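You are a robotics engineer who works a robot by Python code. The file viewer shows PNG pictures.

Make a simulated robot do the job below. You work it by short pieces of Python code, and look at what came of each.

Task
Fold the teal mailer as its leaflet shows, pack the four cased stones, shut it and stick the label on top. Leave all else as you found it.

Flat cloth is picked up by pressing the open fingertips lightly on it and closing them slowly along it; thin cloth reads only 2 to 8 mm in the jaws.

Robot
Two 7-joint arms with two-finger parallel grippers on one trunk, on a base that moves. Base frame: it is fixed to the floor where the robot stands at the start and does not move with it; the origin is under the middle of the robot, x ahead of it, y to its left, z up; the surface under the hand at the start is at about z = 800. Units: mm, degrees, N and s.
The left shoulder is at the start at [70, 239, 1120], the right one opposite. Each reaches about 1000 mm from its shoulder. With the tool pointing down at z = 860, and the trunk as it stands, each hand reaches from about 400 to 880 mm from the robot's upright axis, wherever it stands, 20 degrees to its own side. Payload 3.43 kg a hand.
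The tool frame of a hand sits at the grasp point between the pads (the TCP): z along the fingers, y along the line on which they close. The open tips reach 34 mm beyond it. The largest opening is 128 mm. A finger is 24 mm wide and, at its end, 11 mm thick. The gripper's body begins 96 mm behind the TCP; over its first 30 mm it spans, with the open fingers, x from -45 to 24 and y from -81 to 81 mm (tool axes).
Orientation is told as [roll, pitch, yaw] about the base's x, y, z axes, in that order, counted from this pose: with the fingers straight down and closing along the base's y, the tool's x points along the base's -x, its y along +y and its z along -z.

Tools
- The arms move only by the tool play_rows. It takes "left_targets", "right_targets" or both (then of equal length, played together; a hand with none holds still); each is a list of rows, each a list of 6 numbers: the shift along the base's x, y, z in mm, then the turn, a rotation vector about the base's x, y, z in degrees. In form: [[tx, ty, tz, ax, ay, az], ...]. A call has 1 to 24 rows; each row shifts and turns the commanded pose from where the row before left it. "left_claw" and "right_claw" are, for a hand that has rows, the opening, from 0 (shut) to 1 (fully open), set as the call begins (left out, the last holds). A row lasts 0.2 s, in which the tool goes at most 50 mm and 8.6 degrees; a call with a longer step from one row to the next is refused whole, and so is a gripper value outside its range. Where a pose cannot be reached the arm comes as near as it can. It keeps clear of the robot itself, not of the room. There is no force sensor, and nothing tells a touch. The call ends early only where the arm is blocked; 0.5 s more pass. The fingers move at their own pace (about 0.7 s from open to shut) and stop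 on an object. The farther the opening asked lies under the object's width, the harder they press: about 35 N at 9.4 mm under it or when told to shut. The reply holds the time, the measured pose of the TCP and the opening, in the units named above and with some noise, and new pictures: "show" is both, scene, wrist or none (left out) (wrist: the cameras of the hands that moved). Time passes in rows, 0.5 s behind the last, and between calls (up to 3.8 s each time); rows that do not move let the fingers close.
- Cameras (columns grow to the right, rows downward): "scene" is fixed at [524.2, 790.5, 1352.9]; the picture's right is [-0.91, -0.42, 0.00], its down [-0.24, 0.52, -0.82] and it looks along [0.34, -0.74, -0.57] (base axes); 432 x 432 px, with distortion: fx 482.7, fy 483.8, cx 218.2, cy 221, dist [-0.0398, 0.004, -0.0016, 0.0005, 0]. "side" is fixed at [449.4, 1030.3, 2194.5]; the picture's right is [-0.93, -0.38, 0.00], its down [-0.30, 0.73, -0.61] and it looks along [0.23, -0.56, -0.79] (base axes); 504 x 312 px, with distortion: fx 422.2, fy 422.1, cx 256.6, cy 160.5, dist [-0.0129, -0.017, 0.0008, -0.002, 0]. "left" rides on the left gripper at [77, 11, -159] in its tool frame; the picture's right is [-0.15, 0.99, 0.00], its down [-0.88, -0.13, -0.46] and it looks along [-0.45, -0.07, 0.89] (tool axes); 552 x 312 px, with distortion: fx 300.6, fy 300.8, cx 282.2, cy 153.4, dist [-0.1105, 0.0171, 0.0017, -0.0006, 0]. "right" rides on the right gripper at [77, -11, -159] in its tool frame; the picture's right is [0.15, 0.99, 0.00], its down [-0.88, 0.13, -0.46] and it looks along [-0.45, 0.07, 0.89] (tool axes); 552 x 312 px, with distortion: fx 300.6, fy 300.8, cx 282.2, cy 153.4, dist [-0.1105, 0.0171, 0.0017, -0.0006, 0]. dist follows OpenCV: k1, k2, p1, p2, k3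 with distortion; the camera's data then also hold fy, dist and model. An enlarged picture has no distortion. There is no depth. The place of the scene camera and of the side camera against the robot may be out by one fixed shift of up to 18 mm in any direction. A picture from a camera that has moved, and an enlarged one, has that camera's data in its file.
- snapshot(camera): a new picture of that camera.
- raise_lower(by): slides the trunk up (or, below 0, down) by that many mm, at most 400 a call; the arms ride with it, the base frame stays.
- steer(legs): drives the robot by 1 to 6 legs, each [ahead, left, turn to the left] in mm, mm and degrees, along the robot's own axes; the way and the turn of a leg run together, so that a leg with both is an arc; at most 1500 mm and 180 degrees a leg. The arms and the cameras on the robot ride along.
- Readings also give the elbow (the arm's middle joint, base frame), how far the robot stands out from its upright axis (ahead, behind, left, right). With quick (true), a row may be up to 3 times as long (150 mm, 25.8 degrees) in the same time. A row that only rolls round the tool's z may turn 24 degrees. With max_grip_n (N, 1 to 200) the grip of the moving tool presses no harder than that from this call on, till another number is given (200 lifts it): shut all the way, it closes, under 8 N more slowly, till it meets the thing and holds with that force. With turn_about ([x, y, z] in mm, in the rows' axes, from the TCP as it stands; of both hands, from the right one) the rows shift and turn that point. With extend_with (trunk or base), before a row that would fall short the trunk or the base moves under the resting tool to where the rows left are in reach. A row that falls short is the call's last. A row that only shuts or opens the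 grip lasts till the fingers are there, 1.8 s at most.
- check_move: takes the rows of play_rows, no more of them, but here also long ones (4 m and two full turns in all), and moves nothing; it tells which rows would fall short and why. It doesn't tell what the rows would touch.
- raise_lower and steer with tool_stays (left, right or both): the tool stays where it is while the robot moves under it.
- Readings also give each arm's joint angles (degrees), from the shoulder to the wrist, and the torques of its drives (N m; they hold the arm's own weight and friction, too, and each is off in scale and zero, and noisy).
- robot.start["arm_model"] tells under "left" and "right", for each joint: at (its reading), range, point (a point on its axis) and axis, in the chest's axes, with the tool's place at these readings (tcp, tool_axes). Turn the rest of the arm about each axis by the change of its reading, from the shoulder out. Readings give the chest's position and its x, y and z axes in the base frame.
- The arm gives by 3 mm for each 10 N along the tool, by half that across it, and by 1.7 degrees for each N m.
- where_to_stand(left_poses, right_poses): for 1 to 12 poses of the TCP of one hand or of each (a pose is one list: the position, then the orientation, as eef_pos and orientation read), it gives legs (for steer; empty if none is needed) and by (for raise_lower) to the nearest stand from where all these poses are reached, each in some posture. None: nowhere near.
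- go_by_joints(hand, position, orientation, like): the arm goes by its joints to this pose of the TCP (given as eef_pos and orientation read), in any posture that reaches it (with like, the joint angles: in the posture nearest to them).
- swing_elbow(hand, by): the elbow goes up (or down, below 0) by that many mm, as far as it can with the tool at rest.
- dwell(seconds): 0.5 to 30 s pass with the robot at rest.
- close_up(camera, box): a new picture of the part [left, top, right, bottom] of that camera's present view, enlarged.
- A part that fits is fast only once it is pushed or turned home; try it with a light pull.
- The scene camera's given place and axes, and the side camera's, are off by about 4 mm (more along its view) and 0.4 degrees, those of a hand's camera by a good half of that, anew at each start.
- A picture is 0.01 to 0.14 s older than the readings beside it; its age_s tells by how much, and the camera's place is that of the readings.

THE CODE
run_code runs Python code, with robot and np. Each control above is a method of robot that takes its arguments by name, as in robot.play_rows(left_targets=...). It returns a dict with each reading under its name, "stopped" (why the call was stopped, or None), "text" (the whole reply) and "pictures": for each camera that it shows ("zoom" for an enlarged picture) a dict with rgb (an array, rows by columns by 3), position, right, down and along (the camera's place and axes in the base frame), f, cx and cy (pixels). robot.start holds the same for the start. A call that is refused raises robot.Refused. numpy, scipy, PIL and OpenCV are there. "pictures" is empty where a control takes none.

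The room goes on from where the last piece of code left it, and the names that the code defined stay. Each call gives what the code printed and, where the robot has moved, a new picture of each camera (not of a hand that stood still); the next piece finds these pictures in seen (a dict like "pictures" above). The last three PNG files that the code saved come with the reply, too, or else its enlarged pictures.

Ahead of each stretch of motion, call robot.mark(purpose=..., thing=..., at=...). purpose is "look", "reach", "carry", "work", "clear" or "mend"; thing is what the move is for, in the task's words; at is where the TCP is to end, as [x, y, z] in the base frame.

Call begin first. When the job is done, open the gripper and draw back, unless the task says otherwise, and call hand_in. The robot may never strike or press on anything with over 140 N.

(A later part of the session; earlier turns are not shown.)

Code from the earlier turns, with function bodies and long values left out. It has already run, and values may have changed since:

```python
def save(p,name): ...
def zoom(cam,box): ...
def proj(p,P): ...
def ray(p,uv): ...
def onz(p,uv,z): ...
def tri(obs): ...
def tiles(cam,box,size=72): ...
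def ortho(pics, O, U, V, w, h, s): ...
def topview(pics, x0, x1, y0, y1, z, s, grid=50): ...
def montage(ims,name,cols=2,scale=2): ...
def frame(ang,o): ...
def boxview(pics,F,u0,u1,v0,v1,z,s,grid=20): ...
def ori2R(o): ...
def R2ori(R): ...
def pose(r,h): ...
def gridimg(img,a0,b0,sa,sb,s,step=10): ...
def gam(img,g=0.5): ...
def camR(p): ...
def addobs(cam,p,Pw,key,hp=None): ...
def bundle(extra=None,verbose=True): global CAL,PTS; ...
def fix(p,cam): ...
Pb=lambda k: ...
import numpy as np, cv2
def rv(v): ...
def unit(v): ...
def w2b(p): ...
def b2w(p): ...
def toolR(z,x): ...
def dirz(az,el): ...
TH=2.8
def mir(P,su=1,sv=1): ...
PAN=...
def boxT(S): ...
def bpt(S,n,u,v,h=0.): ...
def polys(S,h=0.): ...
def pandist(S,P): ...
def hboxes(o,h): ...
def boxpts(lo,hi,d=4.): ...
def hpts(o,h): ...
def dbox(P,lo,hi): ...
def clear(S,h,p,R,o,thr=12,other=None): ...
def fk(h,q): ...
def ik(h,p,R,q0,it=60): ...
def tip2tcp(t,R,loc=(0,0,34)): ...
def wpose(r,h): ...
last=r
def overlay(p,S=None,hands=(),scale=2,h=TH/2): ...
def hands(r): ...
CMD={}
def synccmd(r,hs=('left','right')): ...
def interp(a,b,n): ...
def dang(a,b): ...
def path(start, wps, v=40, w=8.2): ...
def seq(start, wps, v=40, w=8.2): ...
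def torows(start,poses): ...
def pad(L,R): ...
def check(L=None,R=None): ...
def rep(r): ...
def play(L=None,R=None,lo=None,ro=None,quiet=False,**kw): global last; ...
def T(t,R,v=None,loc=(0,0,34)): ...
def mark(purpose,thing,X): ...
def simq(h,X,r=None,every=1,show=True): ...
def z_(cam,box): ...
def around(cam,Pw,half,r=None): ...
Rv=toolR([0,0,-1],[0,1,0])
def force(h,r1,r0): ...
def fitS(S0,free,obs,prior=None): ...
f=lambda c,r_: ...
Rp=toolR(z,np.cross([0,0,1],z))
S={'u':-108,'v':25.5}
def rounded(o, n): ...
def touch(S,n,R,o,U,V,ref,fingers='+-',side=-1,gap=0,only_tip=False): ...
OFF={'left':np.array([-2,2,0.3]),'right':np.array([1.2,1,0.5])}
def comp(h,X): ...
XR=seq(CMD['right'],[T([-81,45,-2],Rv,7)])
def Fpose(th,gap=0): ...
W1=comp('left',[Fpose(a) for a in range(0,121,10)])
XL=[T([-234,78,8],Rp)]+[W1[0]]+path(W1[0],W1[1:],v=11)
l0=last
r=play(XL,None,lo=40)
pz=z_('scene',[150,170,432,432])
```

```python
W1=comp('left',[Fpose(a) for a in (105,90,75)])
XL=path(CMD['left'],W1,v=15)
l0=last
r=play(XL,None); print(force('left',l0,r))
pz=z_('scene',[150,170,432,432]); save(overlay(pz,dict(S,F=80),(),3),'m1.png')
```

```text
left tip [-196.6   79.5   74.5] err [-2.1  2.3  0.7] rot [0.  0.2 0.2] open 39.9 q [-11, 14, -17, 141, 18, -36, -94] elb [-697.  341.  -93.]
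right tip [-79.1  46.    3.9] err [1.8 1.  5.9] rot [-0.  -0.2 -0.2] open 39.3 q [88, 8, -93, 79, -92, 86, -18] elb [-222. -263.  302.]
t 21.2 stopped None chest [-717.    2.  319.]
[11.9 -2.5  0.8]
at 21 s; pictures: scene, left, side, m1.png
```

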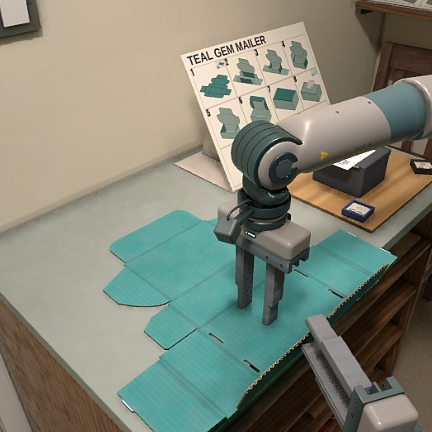

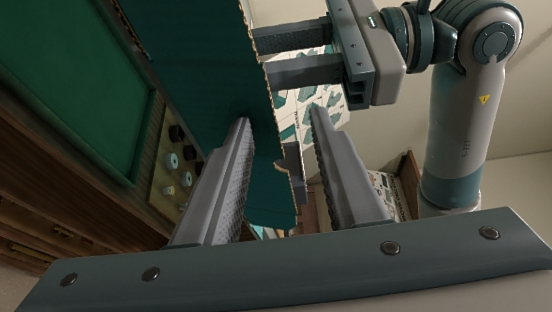

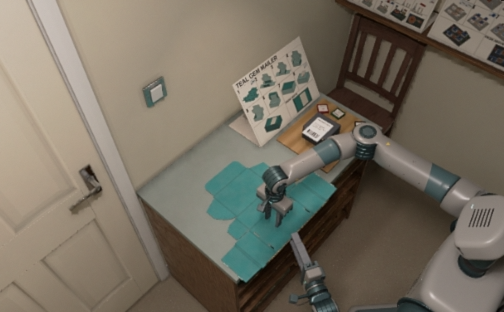

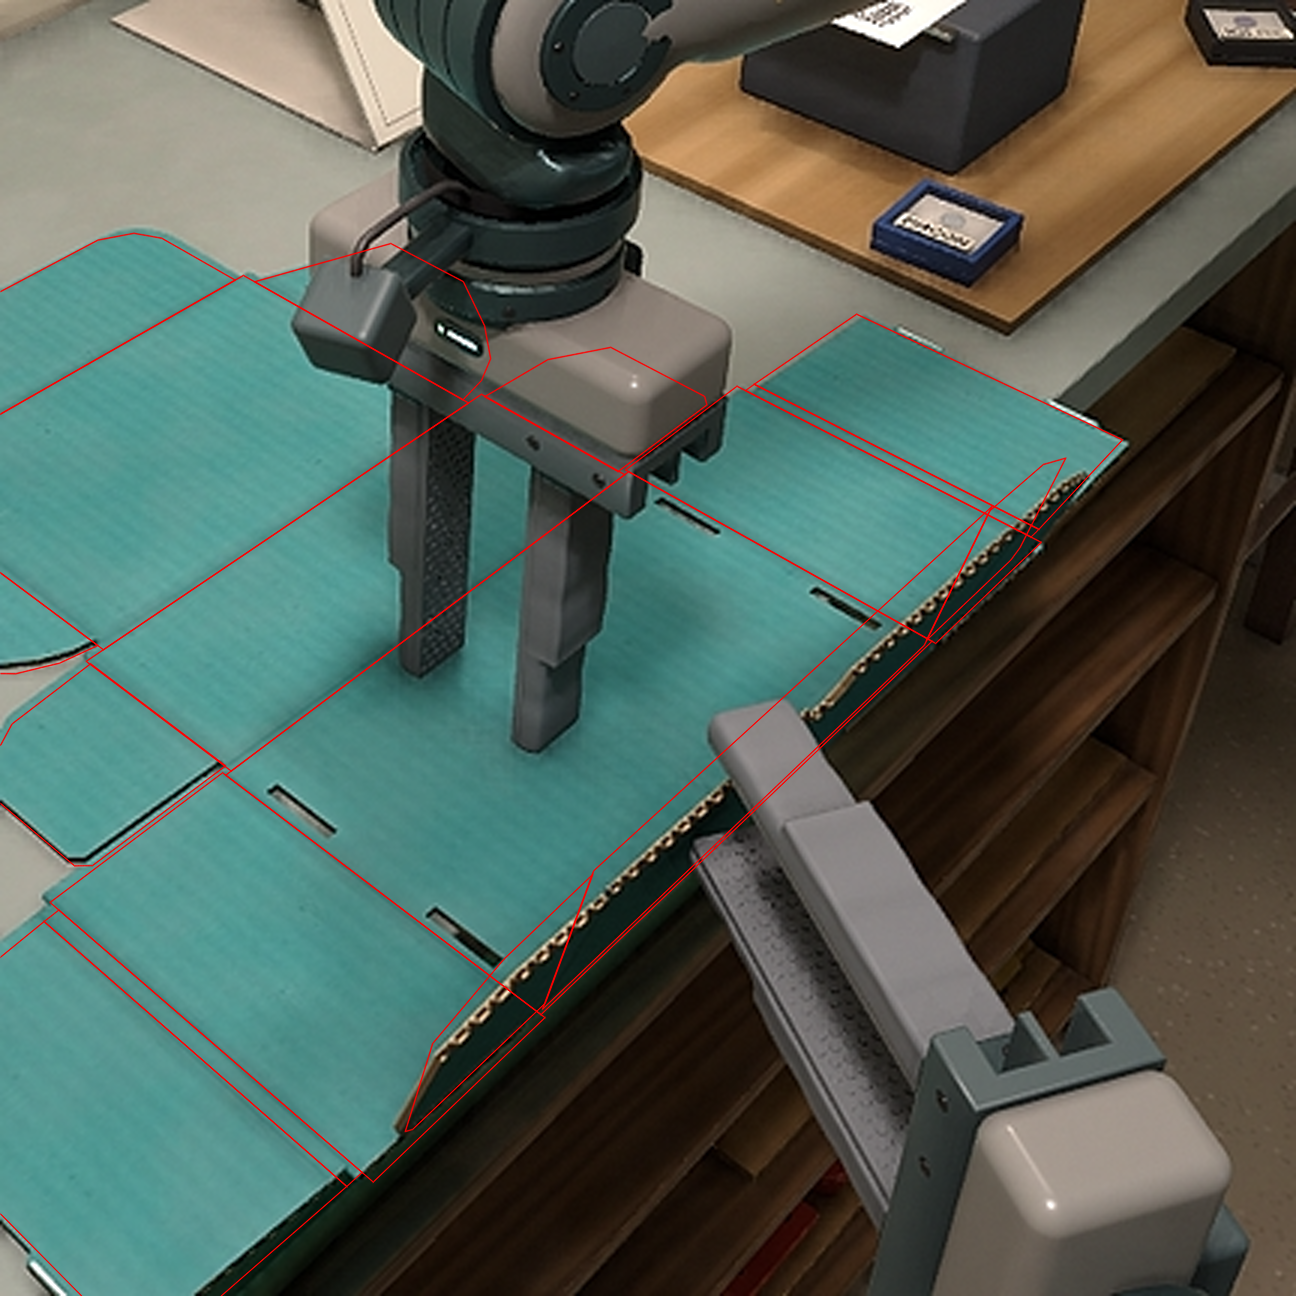

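```python
W1=comp('left',[Fpose(a) for a in (60,45)])
XL=path(CMD['left'],W1,v=15)
l0=last
r=play(XL,None); print(force('left',l0,r))
pz=z_('scene',[150,170,432,432]); save(overlay(pz,dict(S,F=45),(),3),'m1.png')
zl=z_('left',[150,60,400,200]); save(overlay(zl,None,hands(r)[:1],2),'m2.png')
```

```text
left tip [-220.6   78.4   60.1] err [-1.8  1.2  1. ] rot [-0.1 -0.   0.2] open 39.7 q [-15, 15, -17, 142, 17, -32, -95] elb [-729.  344.  -89.]
right tip [-79.2  46.    3.9] err [1.7 1.  5.9] rot [-0.  -0.2 -0.2] open 39.3 q [88, 8, -93, 79, -92, 86, -18] elb [-222. -263.  302.]
t 22.3 stopped None chest [-717.    1.  319.]
[ 2.  -1.2  1.3]
at 22 s; pictures: scene, left, side, m1.png, m2.png
```

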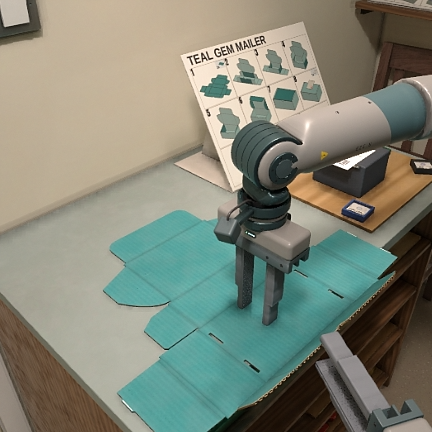

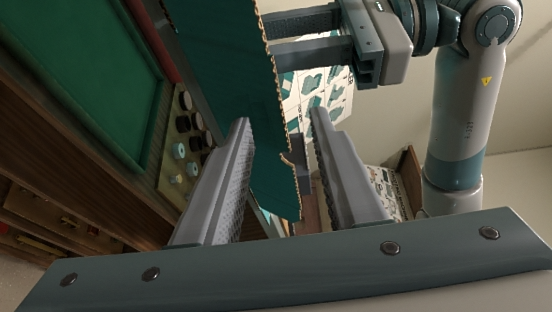

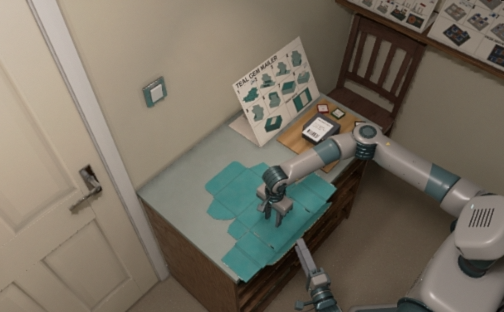

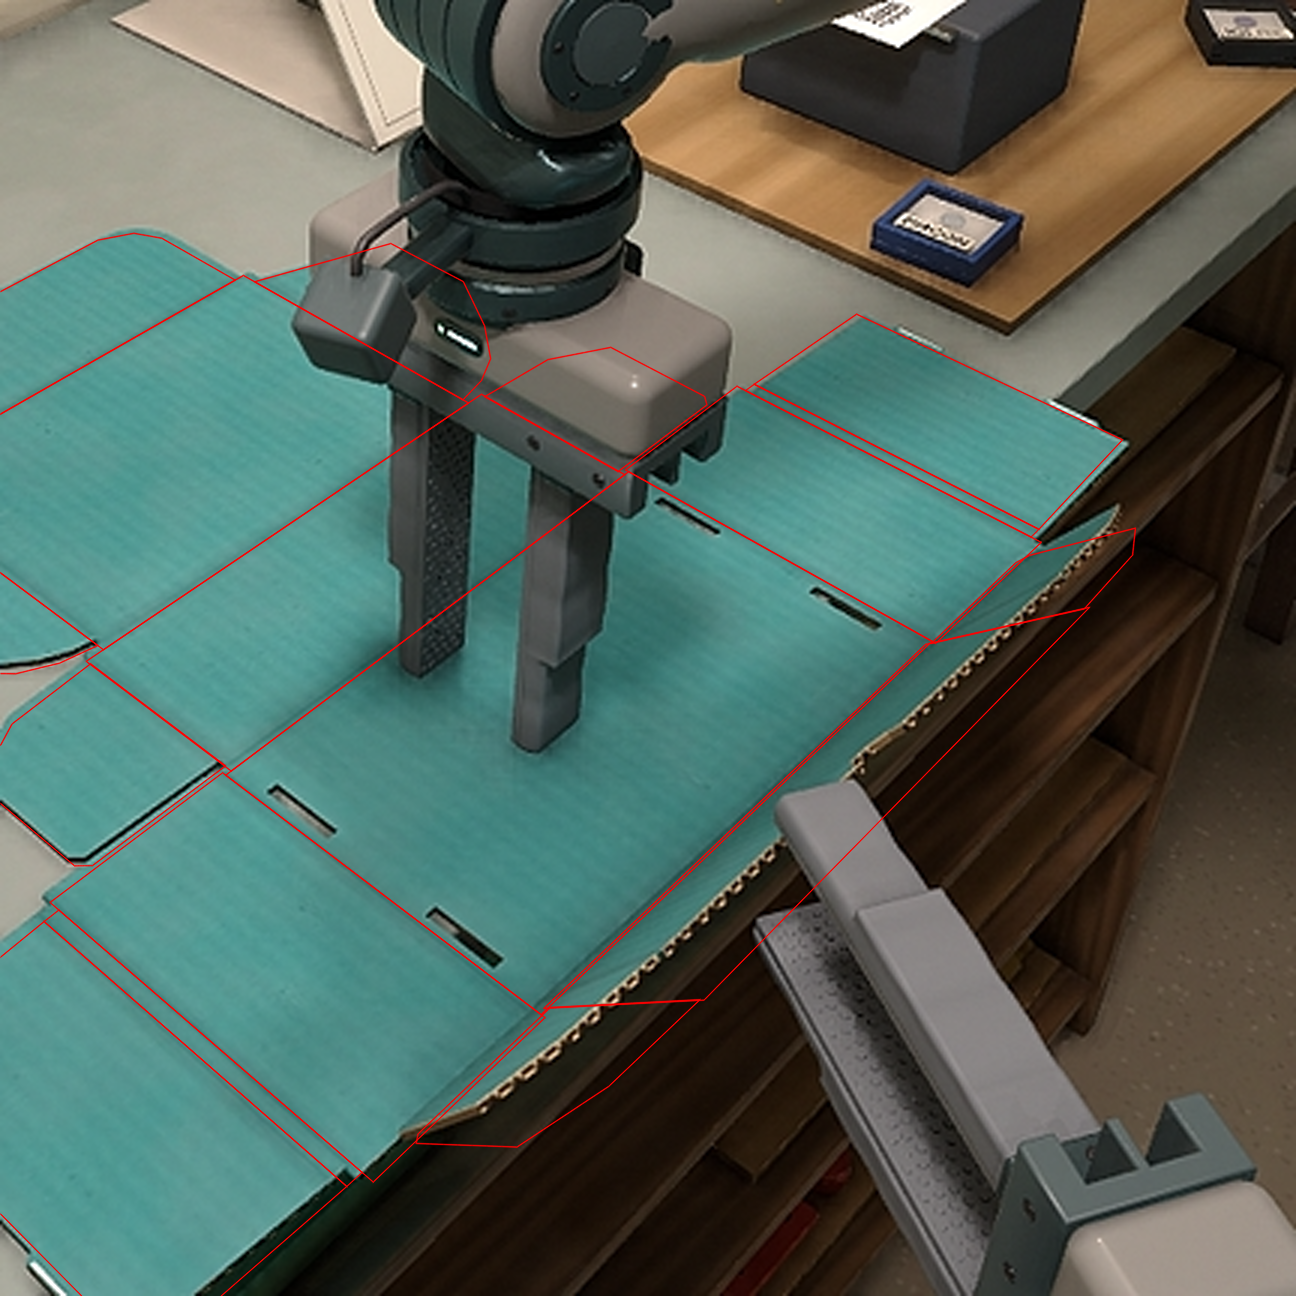

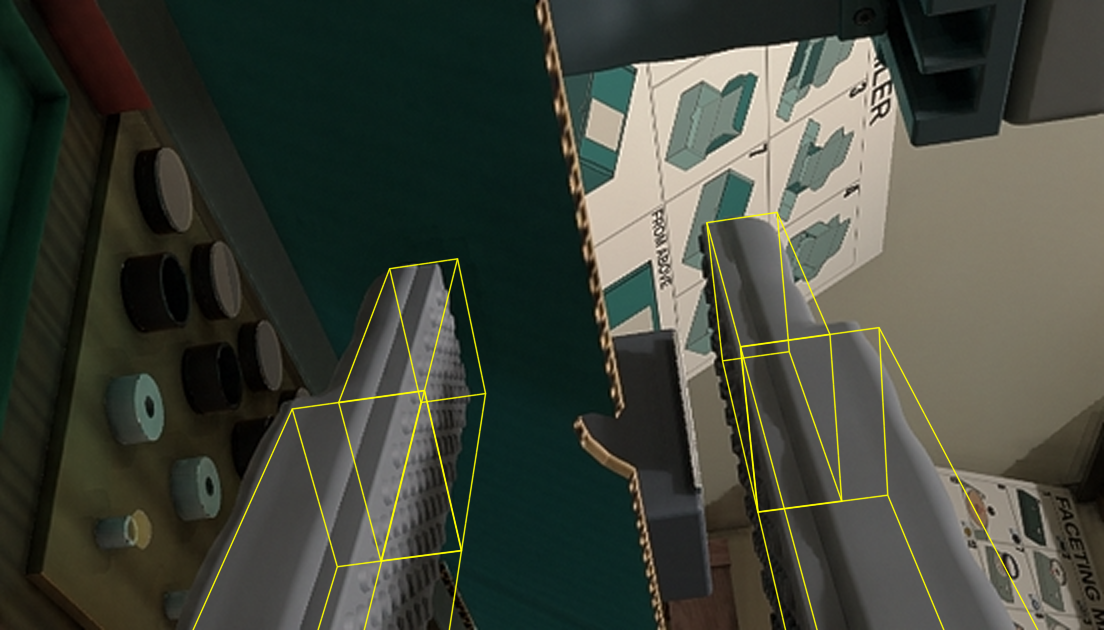

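```python
S=fitS(dict(S,F=60),['u','v','yaw','F'],[(pz,f(220,763),'base',67,107,1.4),(pz,f(1127,441),'iR',-61.2,-260,1.4),(pz,f(859,314),'iR',61.2,-260,1.4),(pz,f(44,895),'oL',68.5,182.7,1.4),(pz,f(246,273),'lid',270.5,-98,1.4),(pz,f(1119,508),'eFR',-122,-168,0),(pz,f(484,1108),'eFL',-122,168,0)])
def Fpose(th,gap=0): return touch(dict(S,F=th),'F',Rp,40,-67-55,64,(12,-20,34),'-',gap=gap)
for th in range(60,171,10):
    x=Fpose(th); print(th,(x[0]+x[1][:,2]*34).round(0),clear(dict(S,F=th),'left',*x,40,thr=6,other=('right',*wpose(last,'right'),16)),[c for c in clear(dict(S,F=th),'right',*wpose(last,'right'),16) if c[1]=='F'])
```

```text
{'u': -106.1, 'v': 25.5, 'yaw': -0.7, 'F': 55.9} res [1.6 1.1 0.2 0.6 0.8 0.2 0.6]
60 [-207.   80.   68.] [('tip-', 'F', 0.0)] []
70 [-198.   80.   73.] [('tip-', 'F', -0.0)] []
80 [-189.   80.   75.] [('tip-', 'F', 0.0)] []
90 [-180.   80.   76.] [('tip-', 'F', 0.0)] []
100 [-171.   80.   76.] [('tip-', 'F', -0.6)] []
110 [-163.   80.   74.] [('tip-', 'F', -1.1)] []
120 [-156.   80.   72.] [('tip-', 'F', -1.3)] []
130 [-148.   80.   68.] [('tip-', 'F', -1.3)] []
140 [-142.   79.   63.] [('tip-', 'F', -1.2)] [('fin-', 'F', 11.5)]
150 [-135.   79.   57.] [('tip-', 'F', -1.4)] [('tip-', 'F', 9.8)]
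160 [-130.   79.   50.] [('tip-', 'F', -1.0)] [('tip-', 'F', 4.6)]
170 [-126.   79.   42.] [('tip-', 'F', -0.6), ('fin-', 'base', 2.6), ('fin-', 'F', 0.8)] [('tip-', 'F', 1.5)]
at 22 s; pictures: none, as the robot has not moved
```

```python
OFF['left']=np.array([-2.5,2,1])
W1=comp('left',[Fpose(a) for a in range(60,151,10)])
XL=path(CMD['left'],W1,v=16)
r=play(XL,[CMD['right']],ro=22)
pz=z_('scene',[150,170,432,432]); save(overlay(pz,dict(S,F=150),(),3),'m1.png')
```

```text
left tip [-138.2   78.3   61.1] err [-5.3  1.   4.7] rot [-0.5 -0.3 -0.1] open 38.5 q [-3, 15, -17, 132, 21, -32, -94] elb [-644.  343.  -97.]
right tip [-80.8  46.6   2.6] err [0.1 1.6 4.6] rot [-0.1 -0.3 -0.2] open 22.3 q [88, 8, -93, 79, -92, 86, -18] elb [-222. -262.  297.]
t 23.9 stopped None chest [-718.    1.  320.]
at 25 s; pictures: scene, right, left, side, m1.png
```

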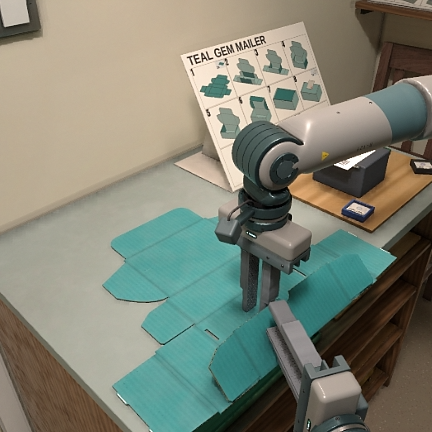

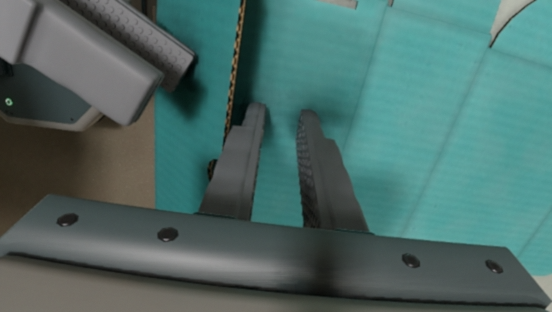

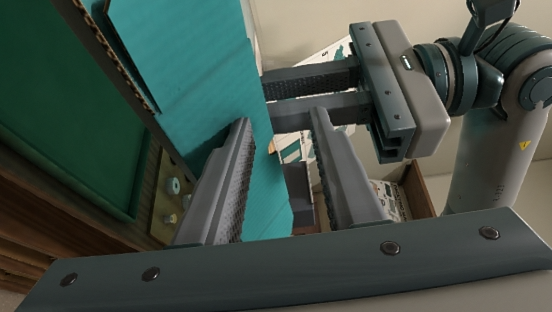

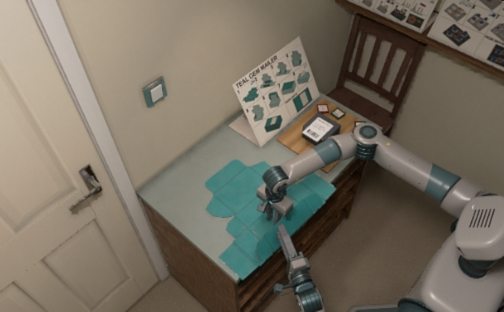

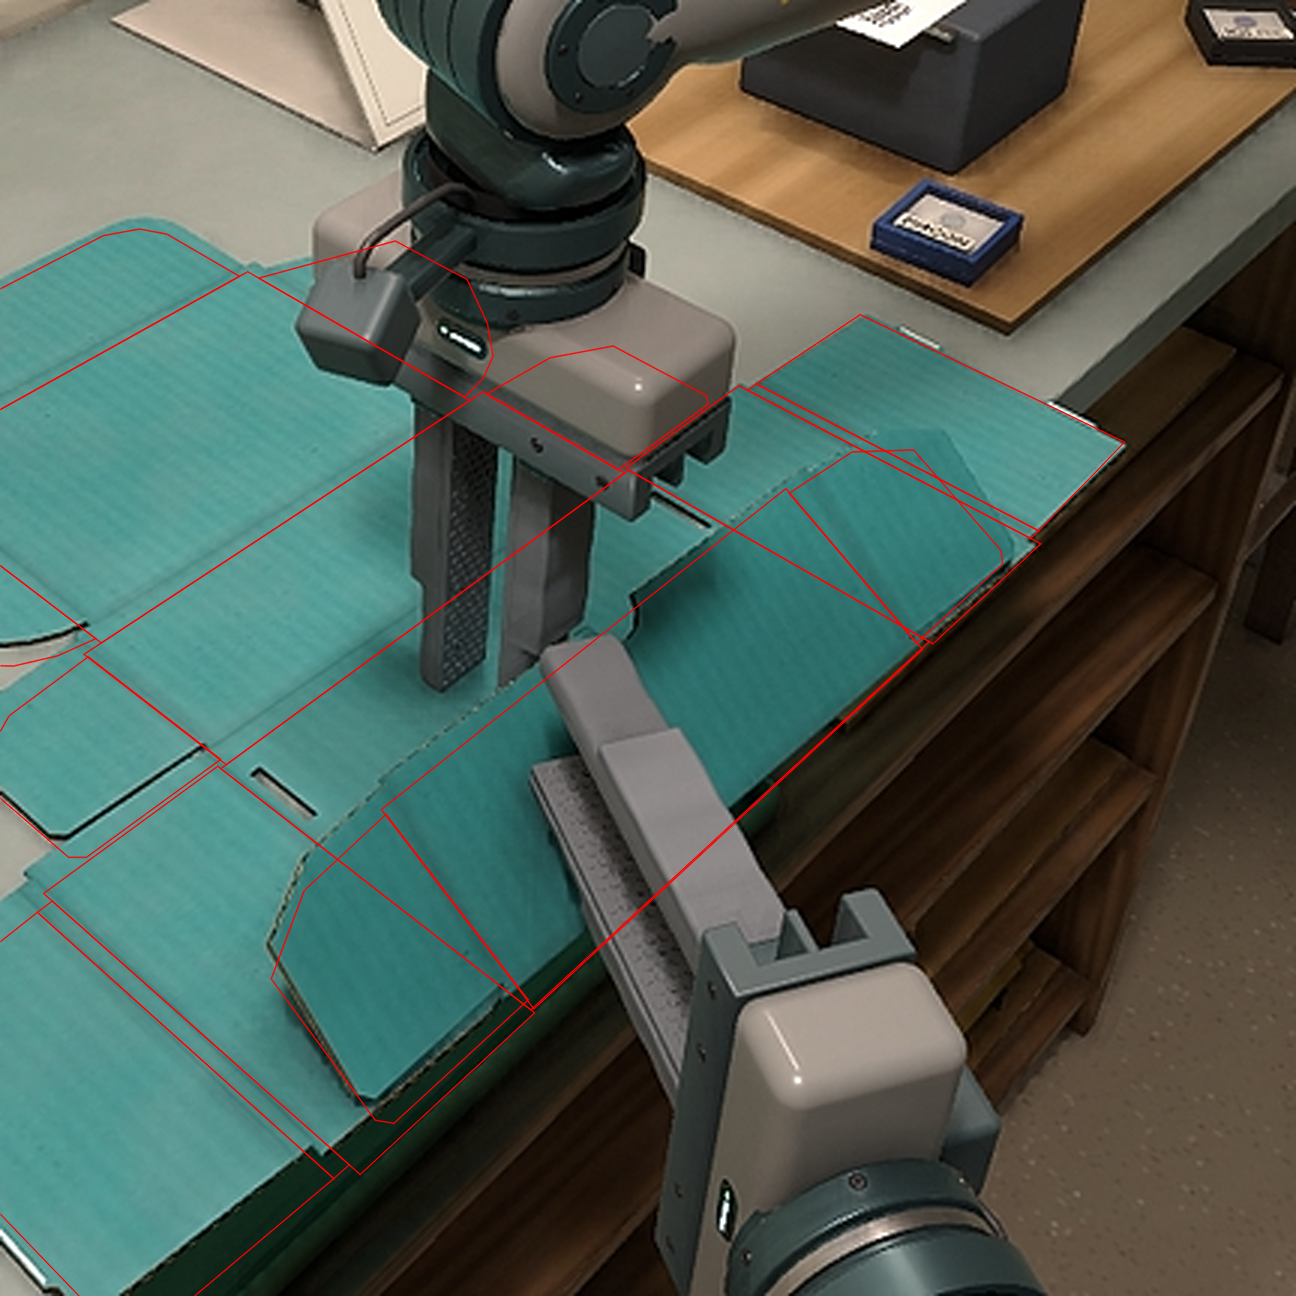

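```python
S1=fitS(dict(S,F=140),['u','v','yaw','F'],[(pz,f(205,746),'base',67,107,1.4),(pz,f(1126,443),'iR',-61.2,-260,1.4),(pz,f(862,315),'iR',61.2,-260,1.4),(pz,f(25,873),'oL',68.5,182.7,1.4),(pz,f(252,262),'lid',270.5,-98,1.4),(pz,f(946,431),'eFR',-122,-168,-1.4),(pz,f(271,945),'eFL',-122,168,-1.4),(pz,f(383,779),'F',-140,106,-1.4),(pz,f(375,1098),'eFL',-70,164,-1.4)])
montage([overlay(around('scene',bpt(S1,'base',-60,120),36),None,(),1),z_('left',[40,0,240,130]),z_('right',[140,0,340,130]),overlay(around('scene',bpt(S1,'base',-60,-120),36),None,(),1)],'m1.png',2,1.6)
print(r['left_joint torques'],l0['left_joint torques'])
```

```text
{'u': -99.8, 'v': 25.3, 'yaw': -2.2, 'F': 134.3} res [1.6 1.  0.9 1.1 0.8 2.4 1.  3.  2.2]
[6.54, 4.17, 1.74, 3.56, -0.36, -0.74, -0.18] [4.23, 3.08, 0.33, 9.63, 0.21, 1.27, -0.16]
at 25 s; pictures: m1.png
```

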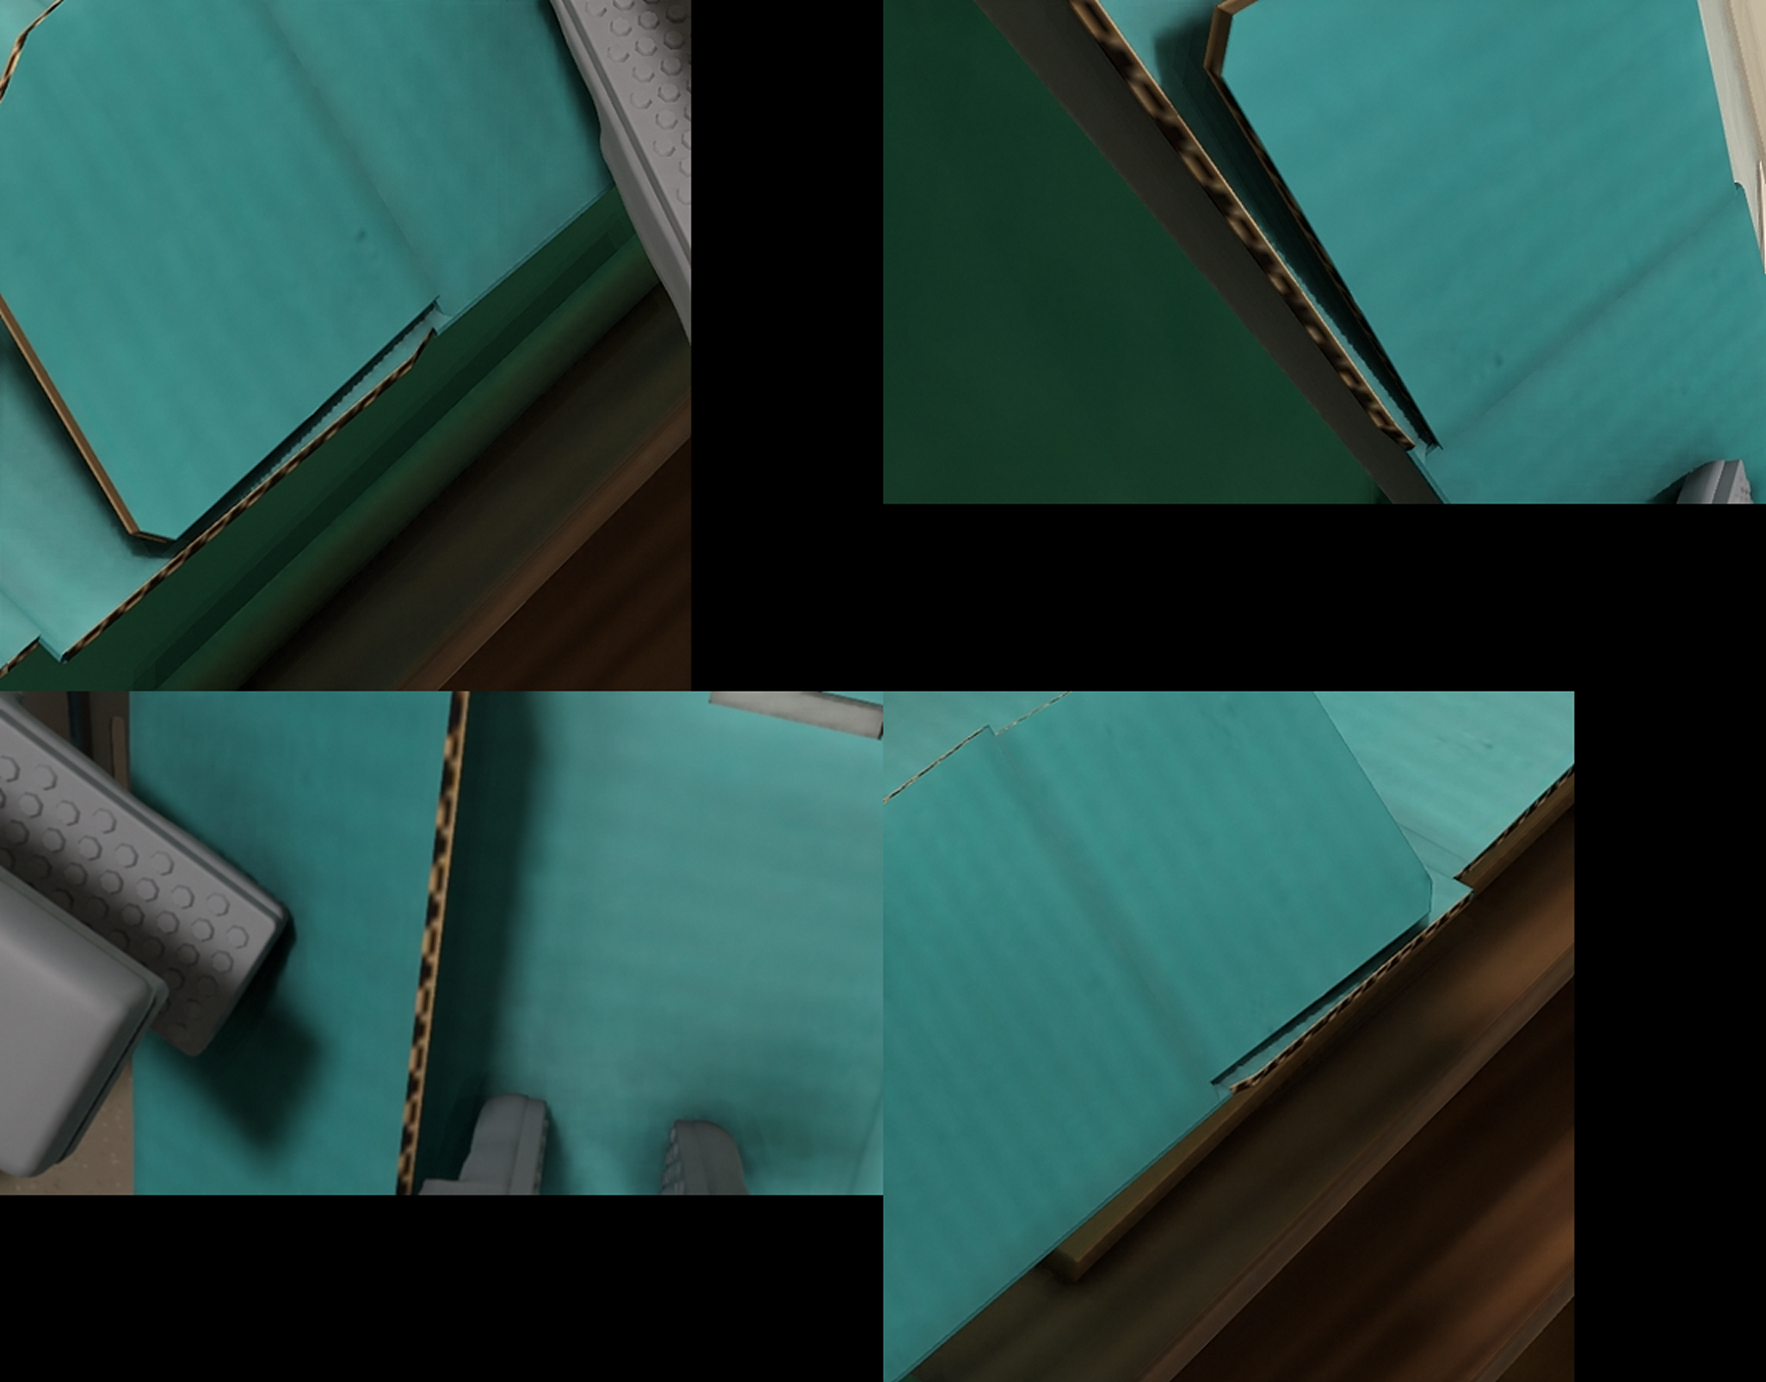

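```python
S=dict(S1)
r=robot.dwell(seconds=6); last=r; rep(r)
pz0=z_('scene',[150,170,432,432]); save(overlay(pz0,S,(),3),'m2.png')
W1=comp('left',[Fpose(a) for a in (125,110,95,80,62)])
XL=path(CMD['left'],W1,v=15)
r=play(XL,None)
pz=z_('scene',[150,170,432,432]); save(overlay(pz,dict(S,F=75),(),3),'m1.png')
```

```text
left tip [-138.    78.    60.6] err [-5.   0.6  4.3] rot [-0.4 -0.2  0. ] open 38.8 q [-3, 15, -17, 132, 21, -32, -94] elb [-644.  345.  -99.]
right tip [-80.6  46.5   2.6] err [0.2 1.6 4.6] rot [-0.1 -0.3 -0.2] open 22.3 q [88, 8, -93, 79, -92, 86, -18] elb [-222. -262.  297.]
t 30.5 stopped None chest [-717.    1.  319.]
left tip [-196.6   81.4   68.3] err [-1.8  1.   0.1] rot [0.1 0.  0. ] open 39.7 q [-11, 15, -16, 141, 19, -35, -94] elb [-699.  342.  -94.]
right tip [-80.6  46.5   2.6] err [0.3 1.6 4.6] rot [-0.1 -0.2 -0.2] open 22.3 q [88, 8, -93, 79, -92, 86, -18] elb [-221. -263.  300.]
t 32.1 stopped None chest [-716.    1.  320.]
at 32 s; pictures: scene, left, side, m2.png, m1.png
```

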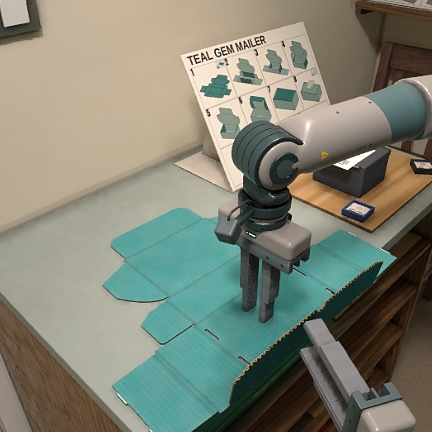

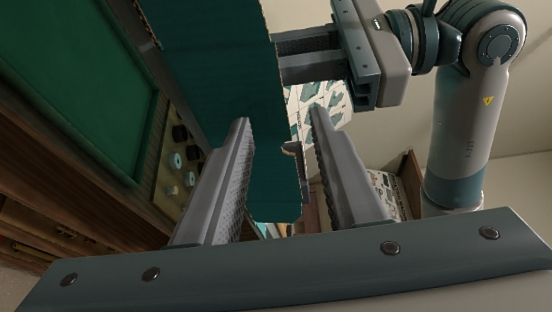

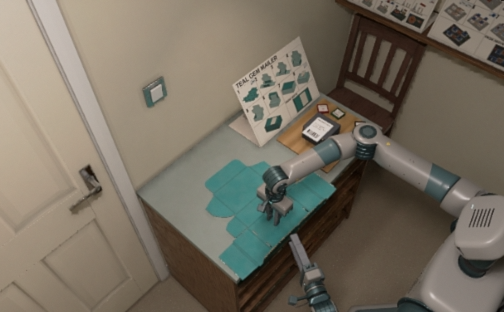

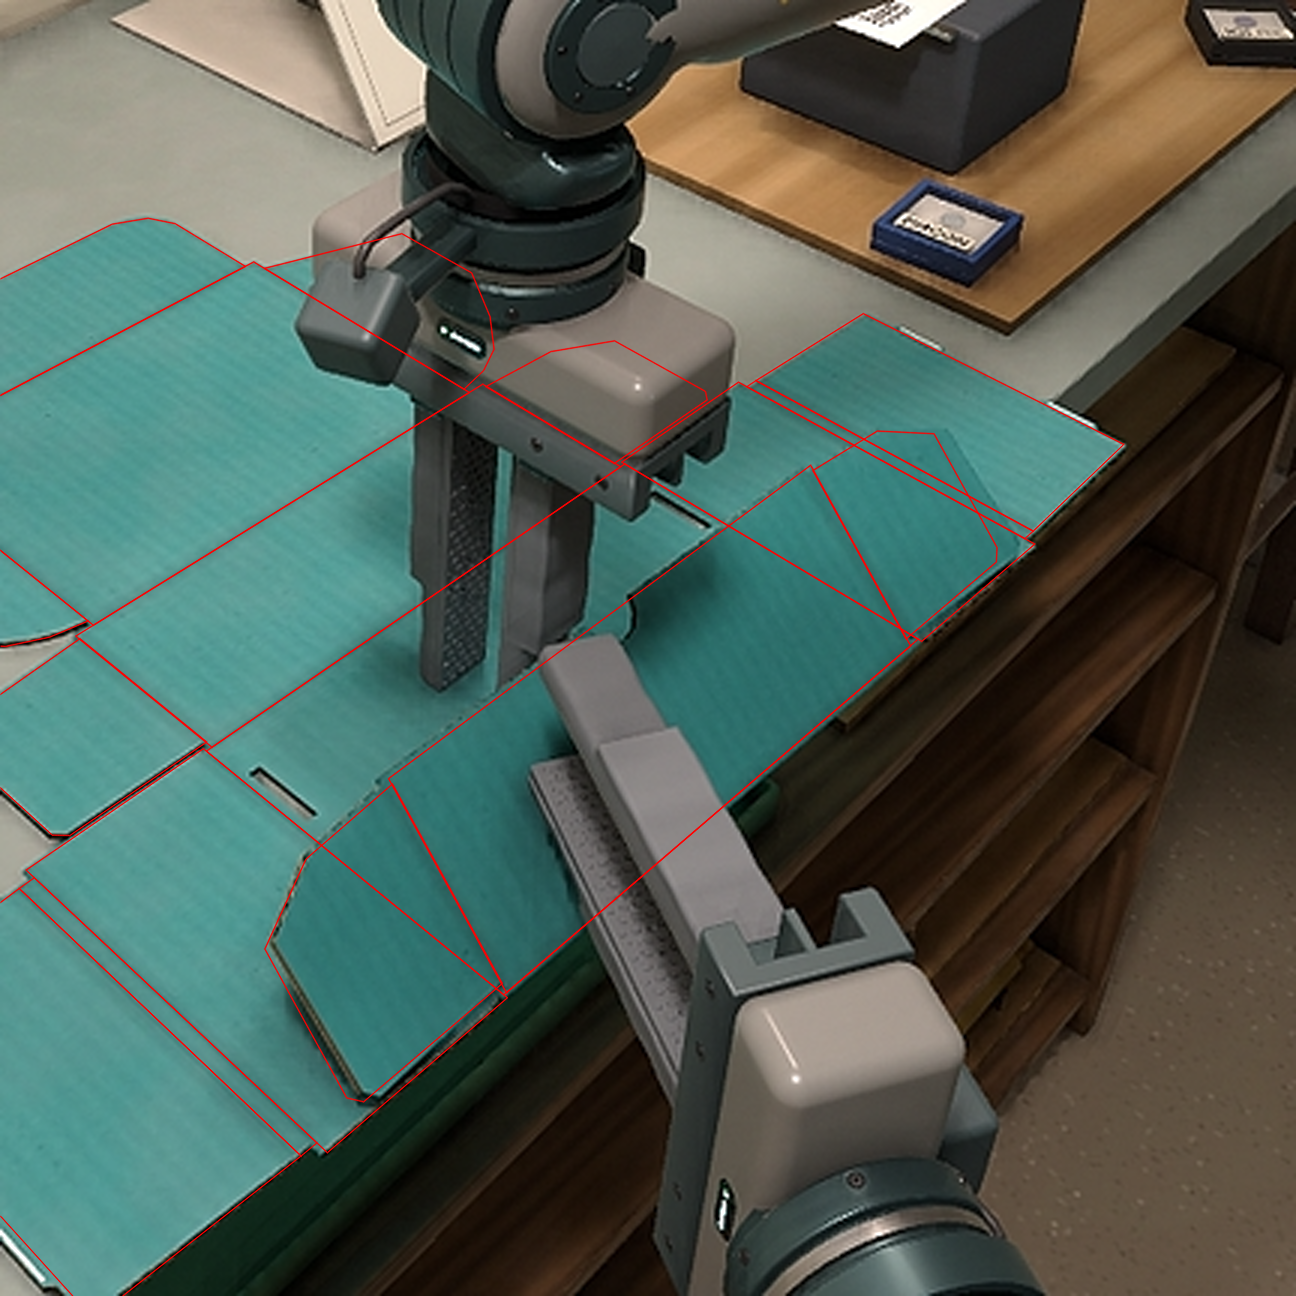

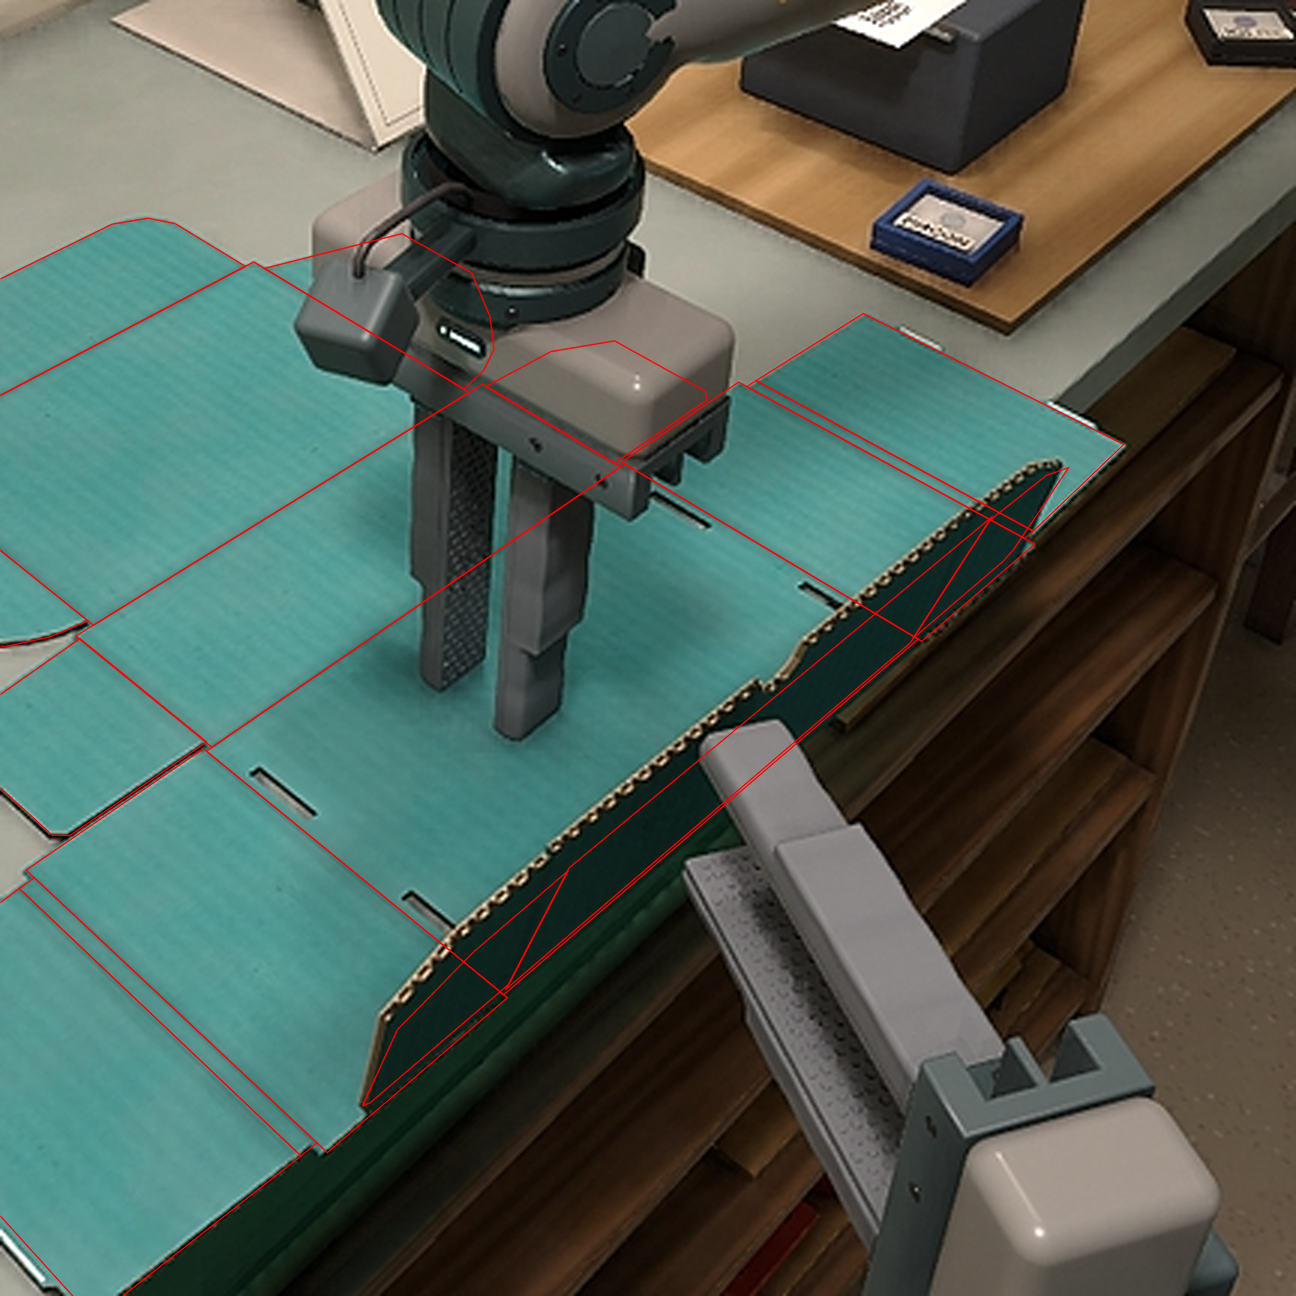

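```python
S=fitS(dict(S,F=82),['F'],[(pz,f(1061,463),'eFR',-122,-168,0),(pz,f(386,1015),'eFL',-122,168,0),(pz,f(757,683),'F',-140,10.5,0)])
def Rlean(a,az=0): return toolR(dirz(az,90-a),-dirz(az,0)) if a<89 else None
LOW=(12,0,34)   # lowest (near) edge of the leaning tips
RLu=toolR(dirz(-90,10),[0,0,1])
R8=Rlean(8)
uc=bpt(S,'base',-59,0)[0]; print(uc)
XR=path(CMD['right'],[T([-81,45,14],Rv,14),T([-120,35,25],interp(CMD['right'],(0,R8),2)[0][1]),T([uc+2,24,16],R8,loc=LOW)])
XR+=seq(XR[-1],[T([uc-1,24,2],R8,8,loc=LOW)])
Rm=interp(CMD['left'],(np.zeros(3),RLu),3)[0][1]
XL=path(CMD['left'],[T([-205,190,80],Rm),T([-120,245,85],interp(CMD['left'],(np.zeros(3),RLu),3)[1][1]),T([18,218,45],RLu)])
check(XL,XR)
(a,b),n=pad(XL,XR)
for i in range(n):
    c=clear(S,'left',*a[i],40 if i<3 else 0,other=('right',*b[i],40)); c2=clear(S,'right',*b[i],40,thr=7)
    if c or c2: print(i,c,c2)
```

```text
{'F': 80.9} res [1.4 0.6 1.9]
-158.75651206822664
left 14 every row is in reach
right 15 every row is in reach
13 [] [('tip+', 'base', 6.2), ('tip-', 'base', 6.2)]
14 [] [('tip+', 'base', -0.8), ('tip+', 'F', 4.6), ('tip+', 'table', 5.3), ('fin+', 'F', 5.3), ('tip-', 'base', -0.8), ('tip-', 'F', 6.5), ('tip-', 'table', 5.3)]
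at 32 s; pictures: scene, side
```

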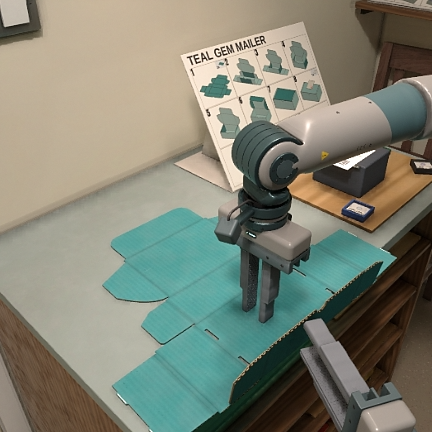

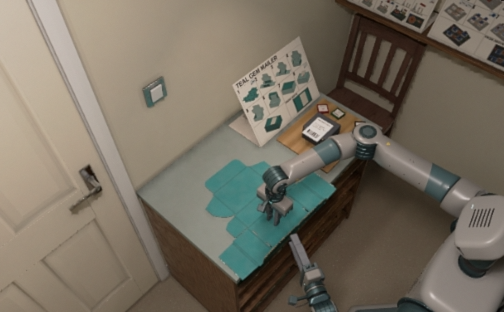

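```python
def about(x,Q,c): c=np.array(c,float); return (c+Q@(x[0]-c),Q@x[1])
mark('reach','teal mailer back wall',XL)
r=play(XL,XR,lo=0,ro=40)
x0=(CMD['right'][0]+[0,0,-1.5],CMD['right'][1])
XR=[about(x0,rv([0,-a,0]),[-136.5,0,0]) for a in(3,7,11,15,19)]
mark('work','teal mailer back wall',XR)
r=play(None,XR)
pz=z_('scene',[60,130,392,432]); save(overlay(pz,dict(S,tilt=19,B=-8,lid=-4),(),3),'m1.png')
```

```text
left tip [ 15.1 221.1  45.4] err [-2.9  3.2  0.2] rot [-0.3 -0.2 -0. ] open 0.5 q [62, 35, -61, 41, -33, 87, -100] elb [-319.  465.  163.]
right tip [-147.3   25.2    4.9] err [0.6 1.2 1.3] rot [0.1 0.  0. ] open 40.1 q [91, 14, -98, 103, -99, 82, -89] elb [-223. -308.  321.]
t 36.3 stopped None chest [-714.    3.  320.]
left tip [ 14.9 221.3  45.4] err [-3.1  3.3  0.2] rot [-0.3 -0.2  0.1] open 0.5 q [62, 35, -61, 41, -33, 87, -100] elb [-319.  465.  163.]
right tip [-147.    25.2    0.3] err [0.8 1.2 1.9] rot [ 0.1 -0.4 -0.2] open 40.1 q [91, 13, -104, 117, -122, 85, -71] elb [-224. -301.  326.]
t 37.9 stopped None chest [-714.    3.  320.]
at 38 s; pictures: scene, right, left, side, m1.png
```

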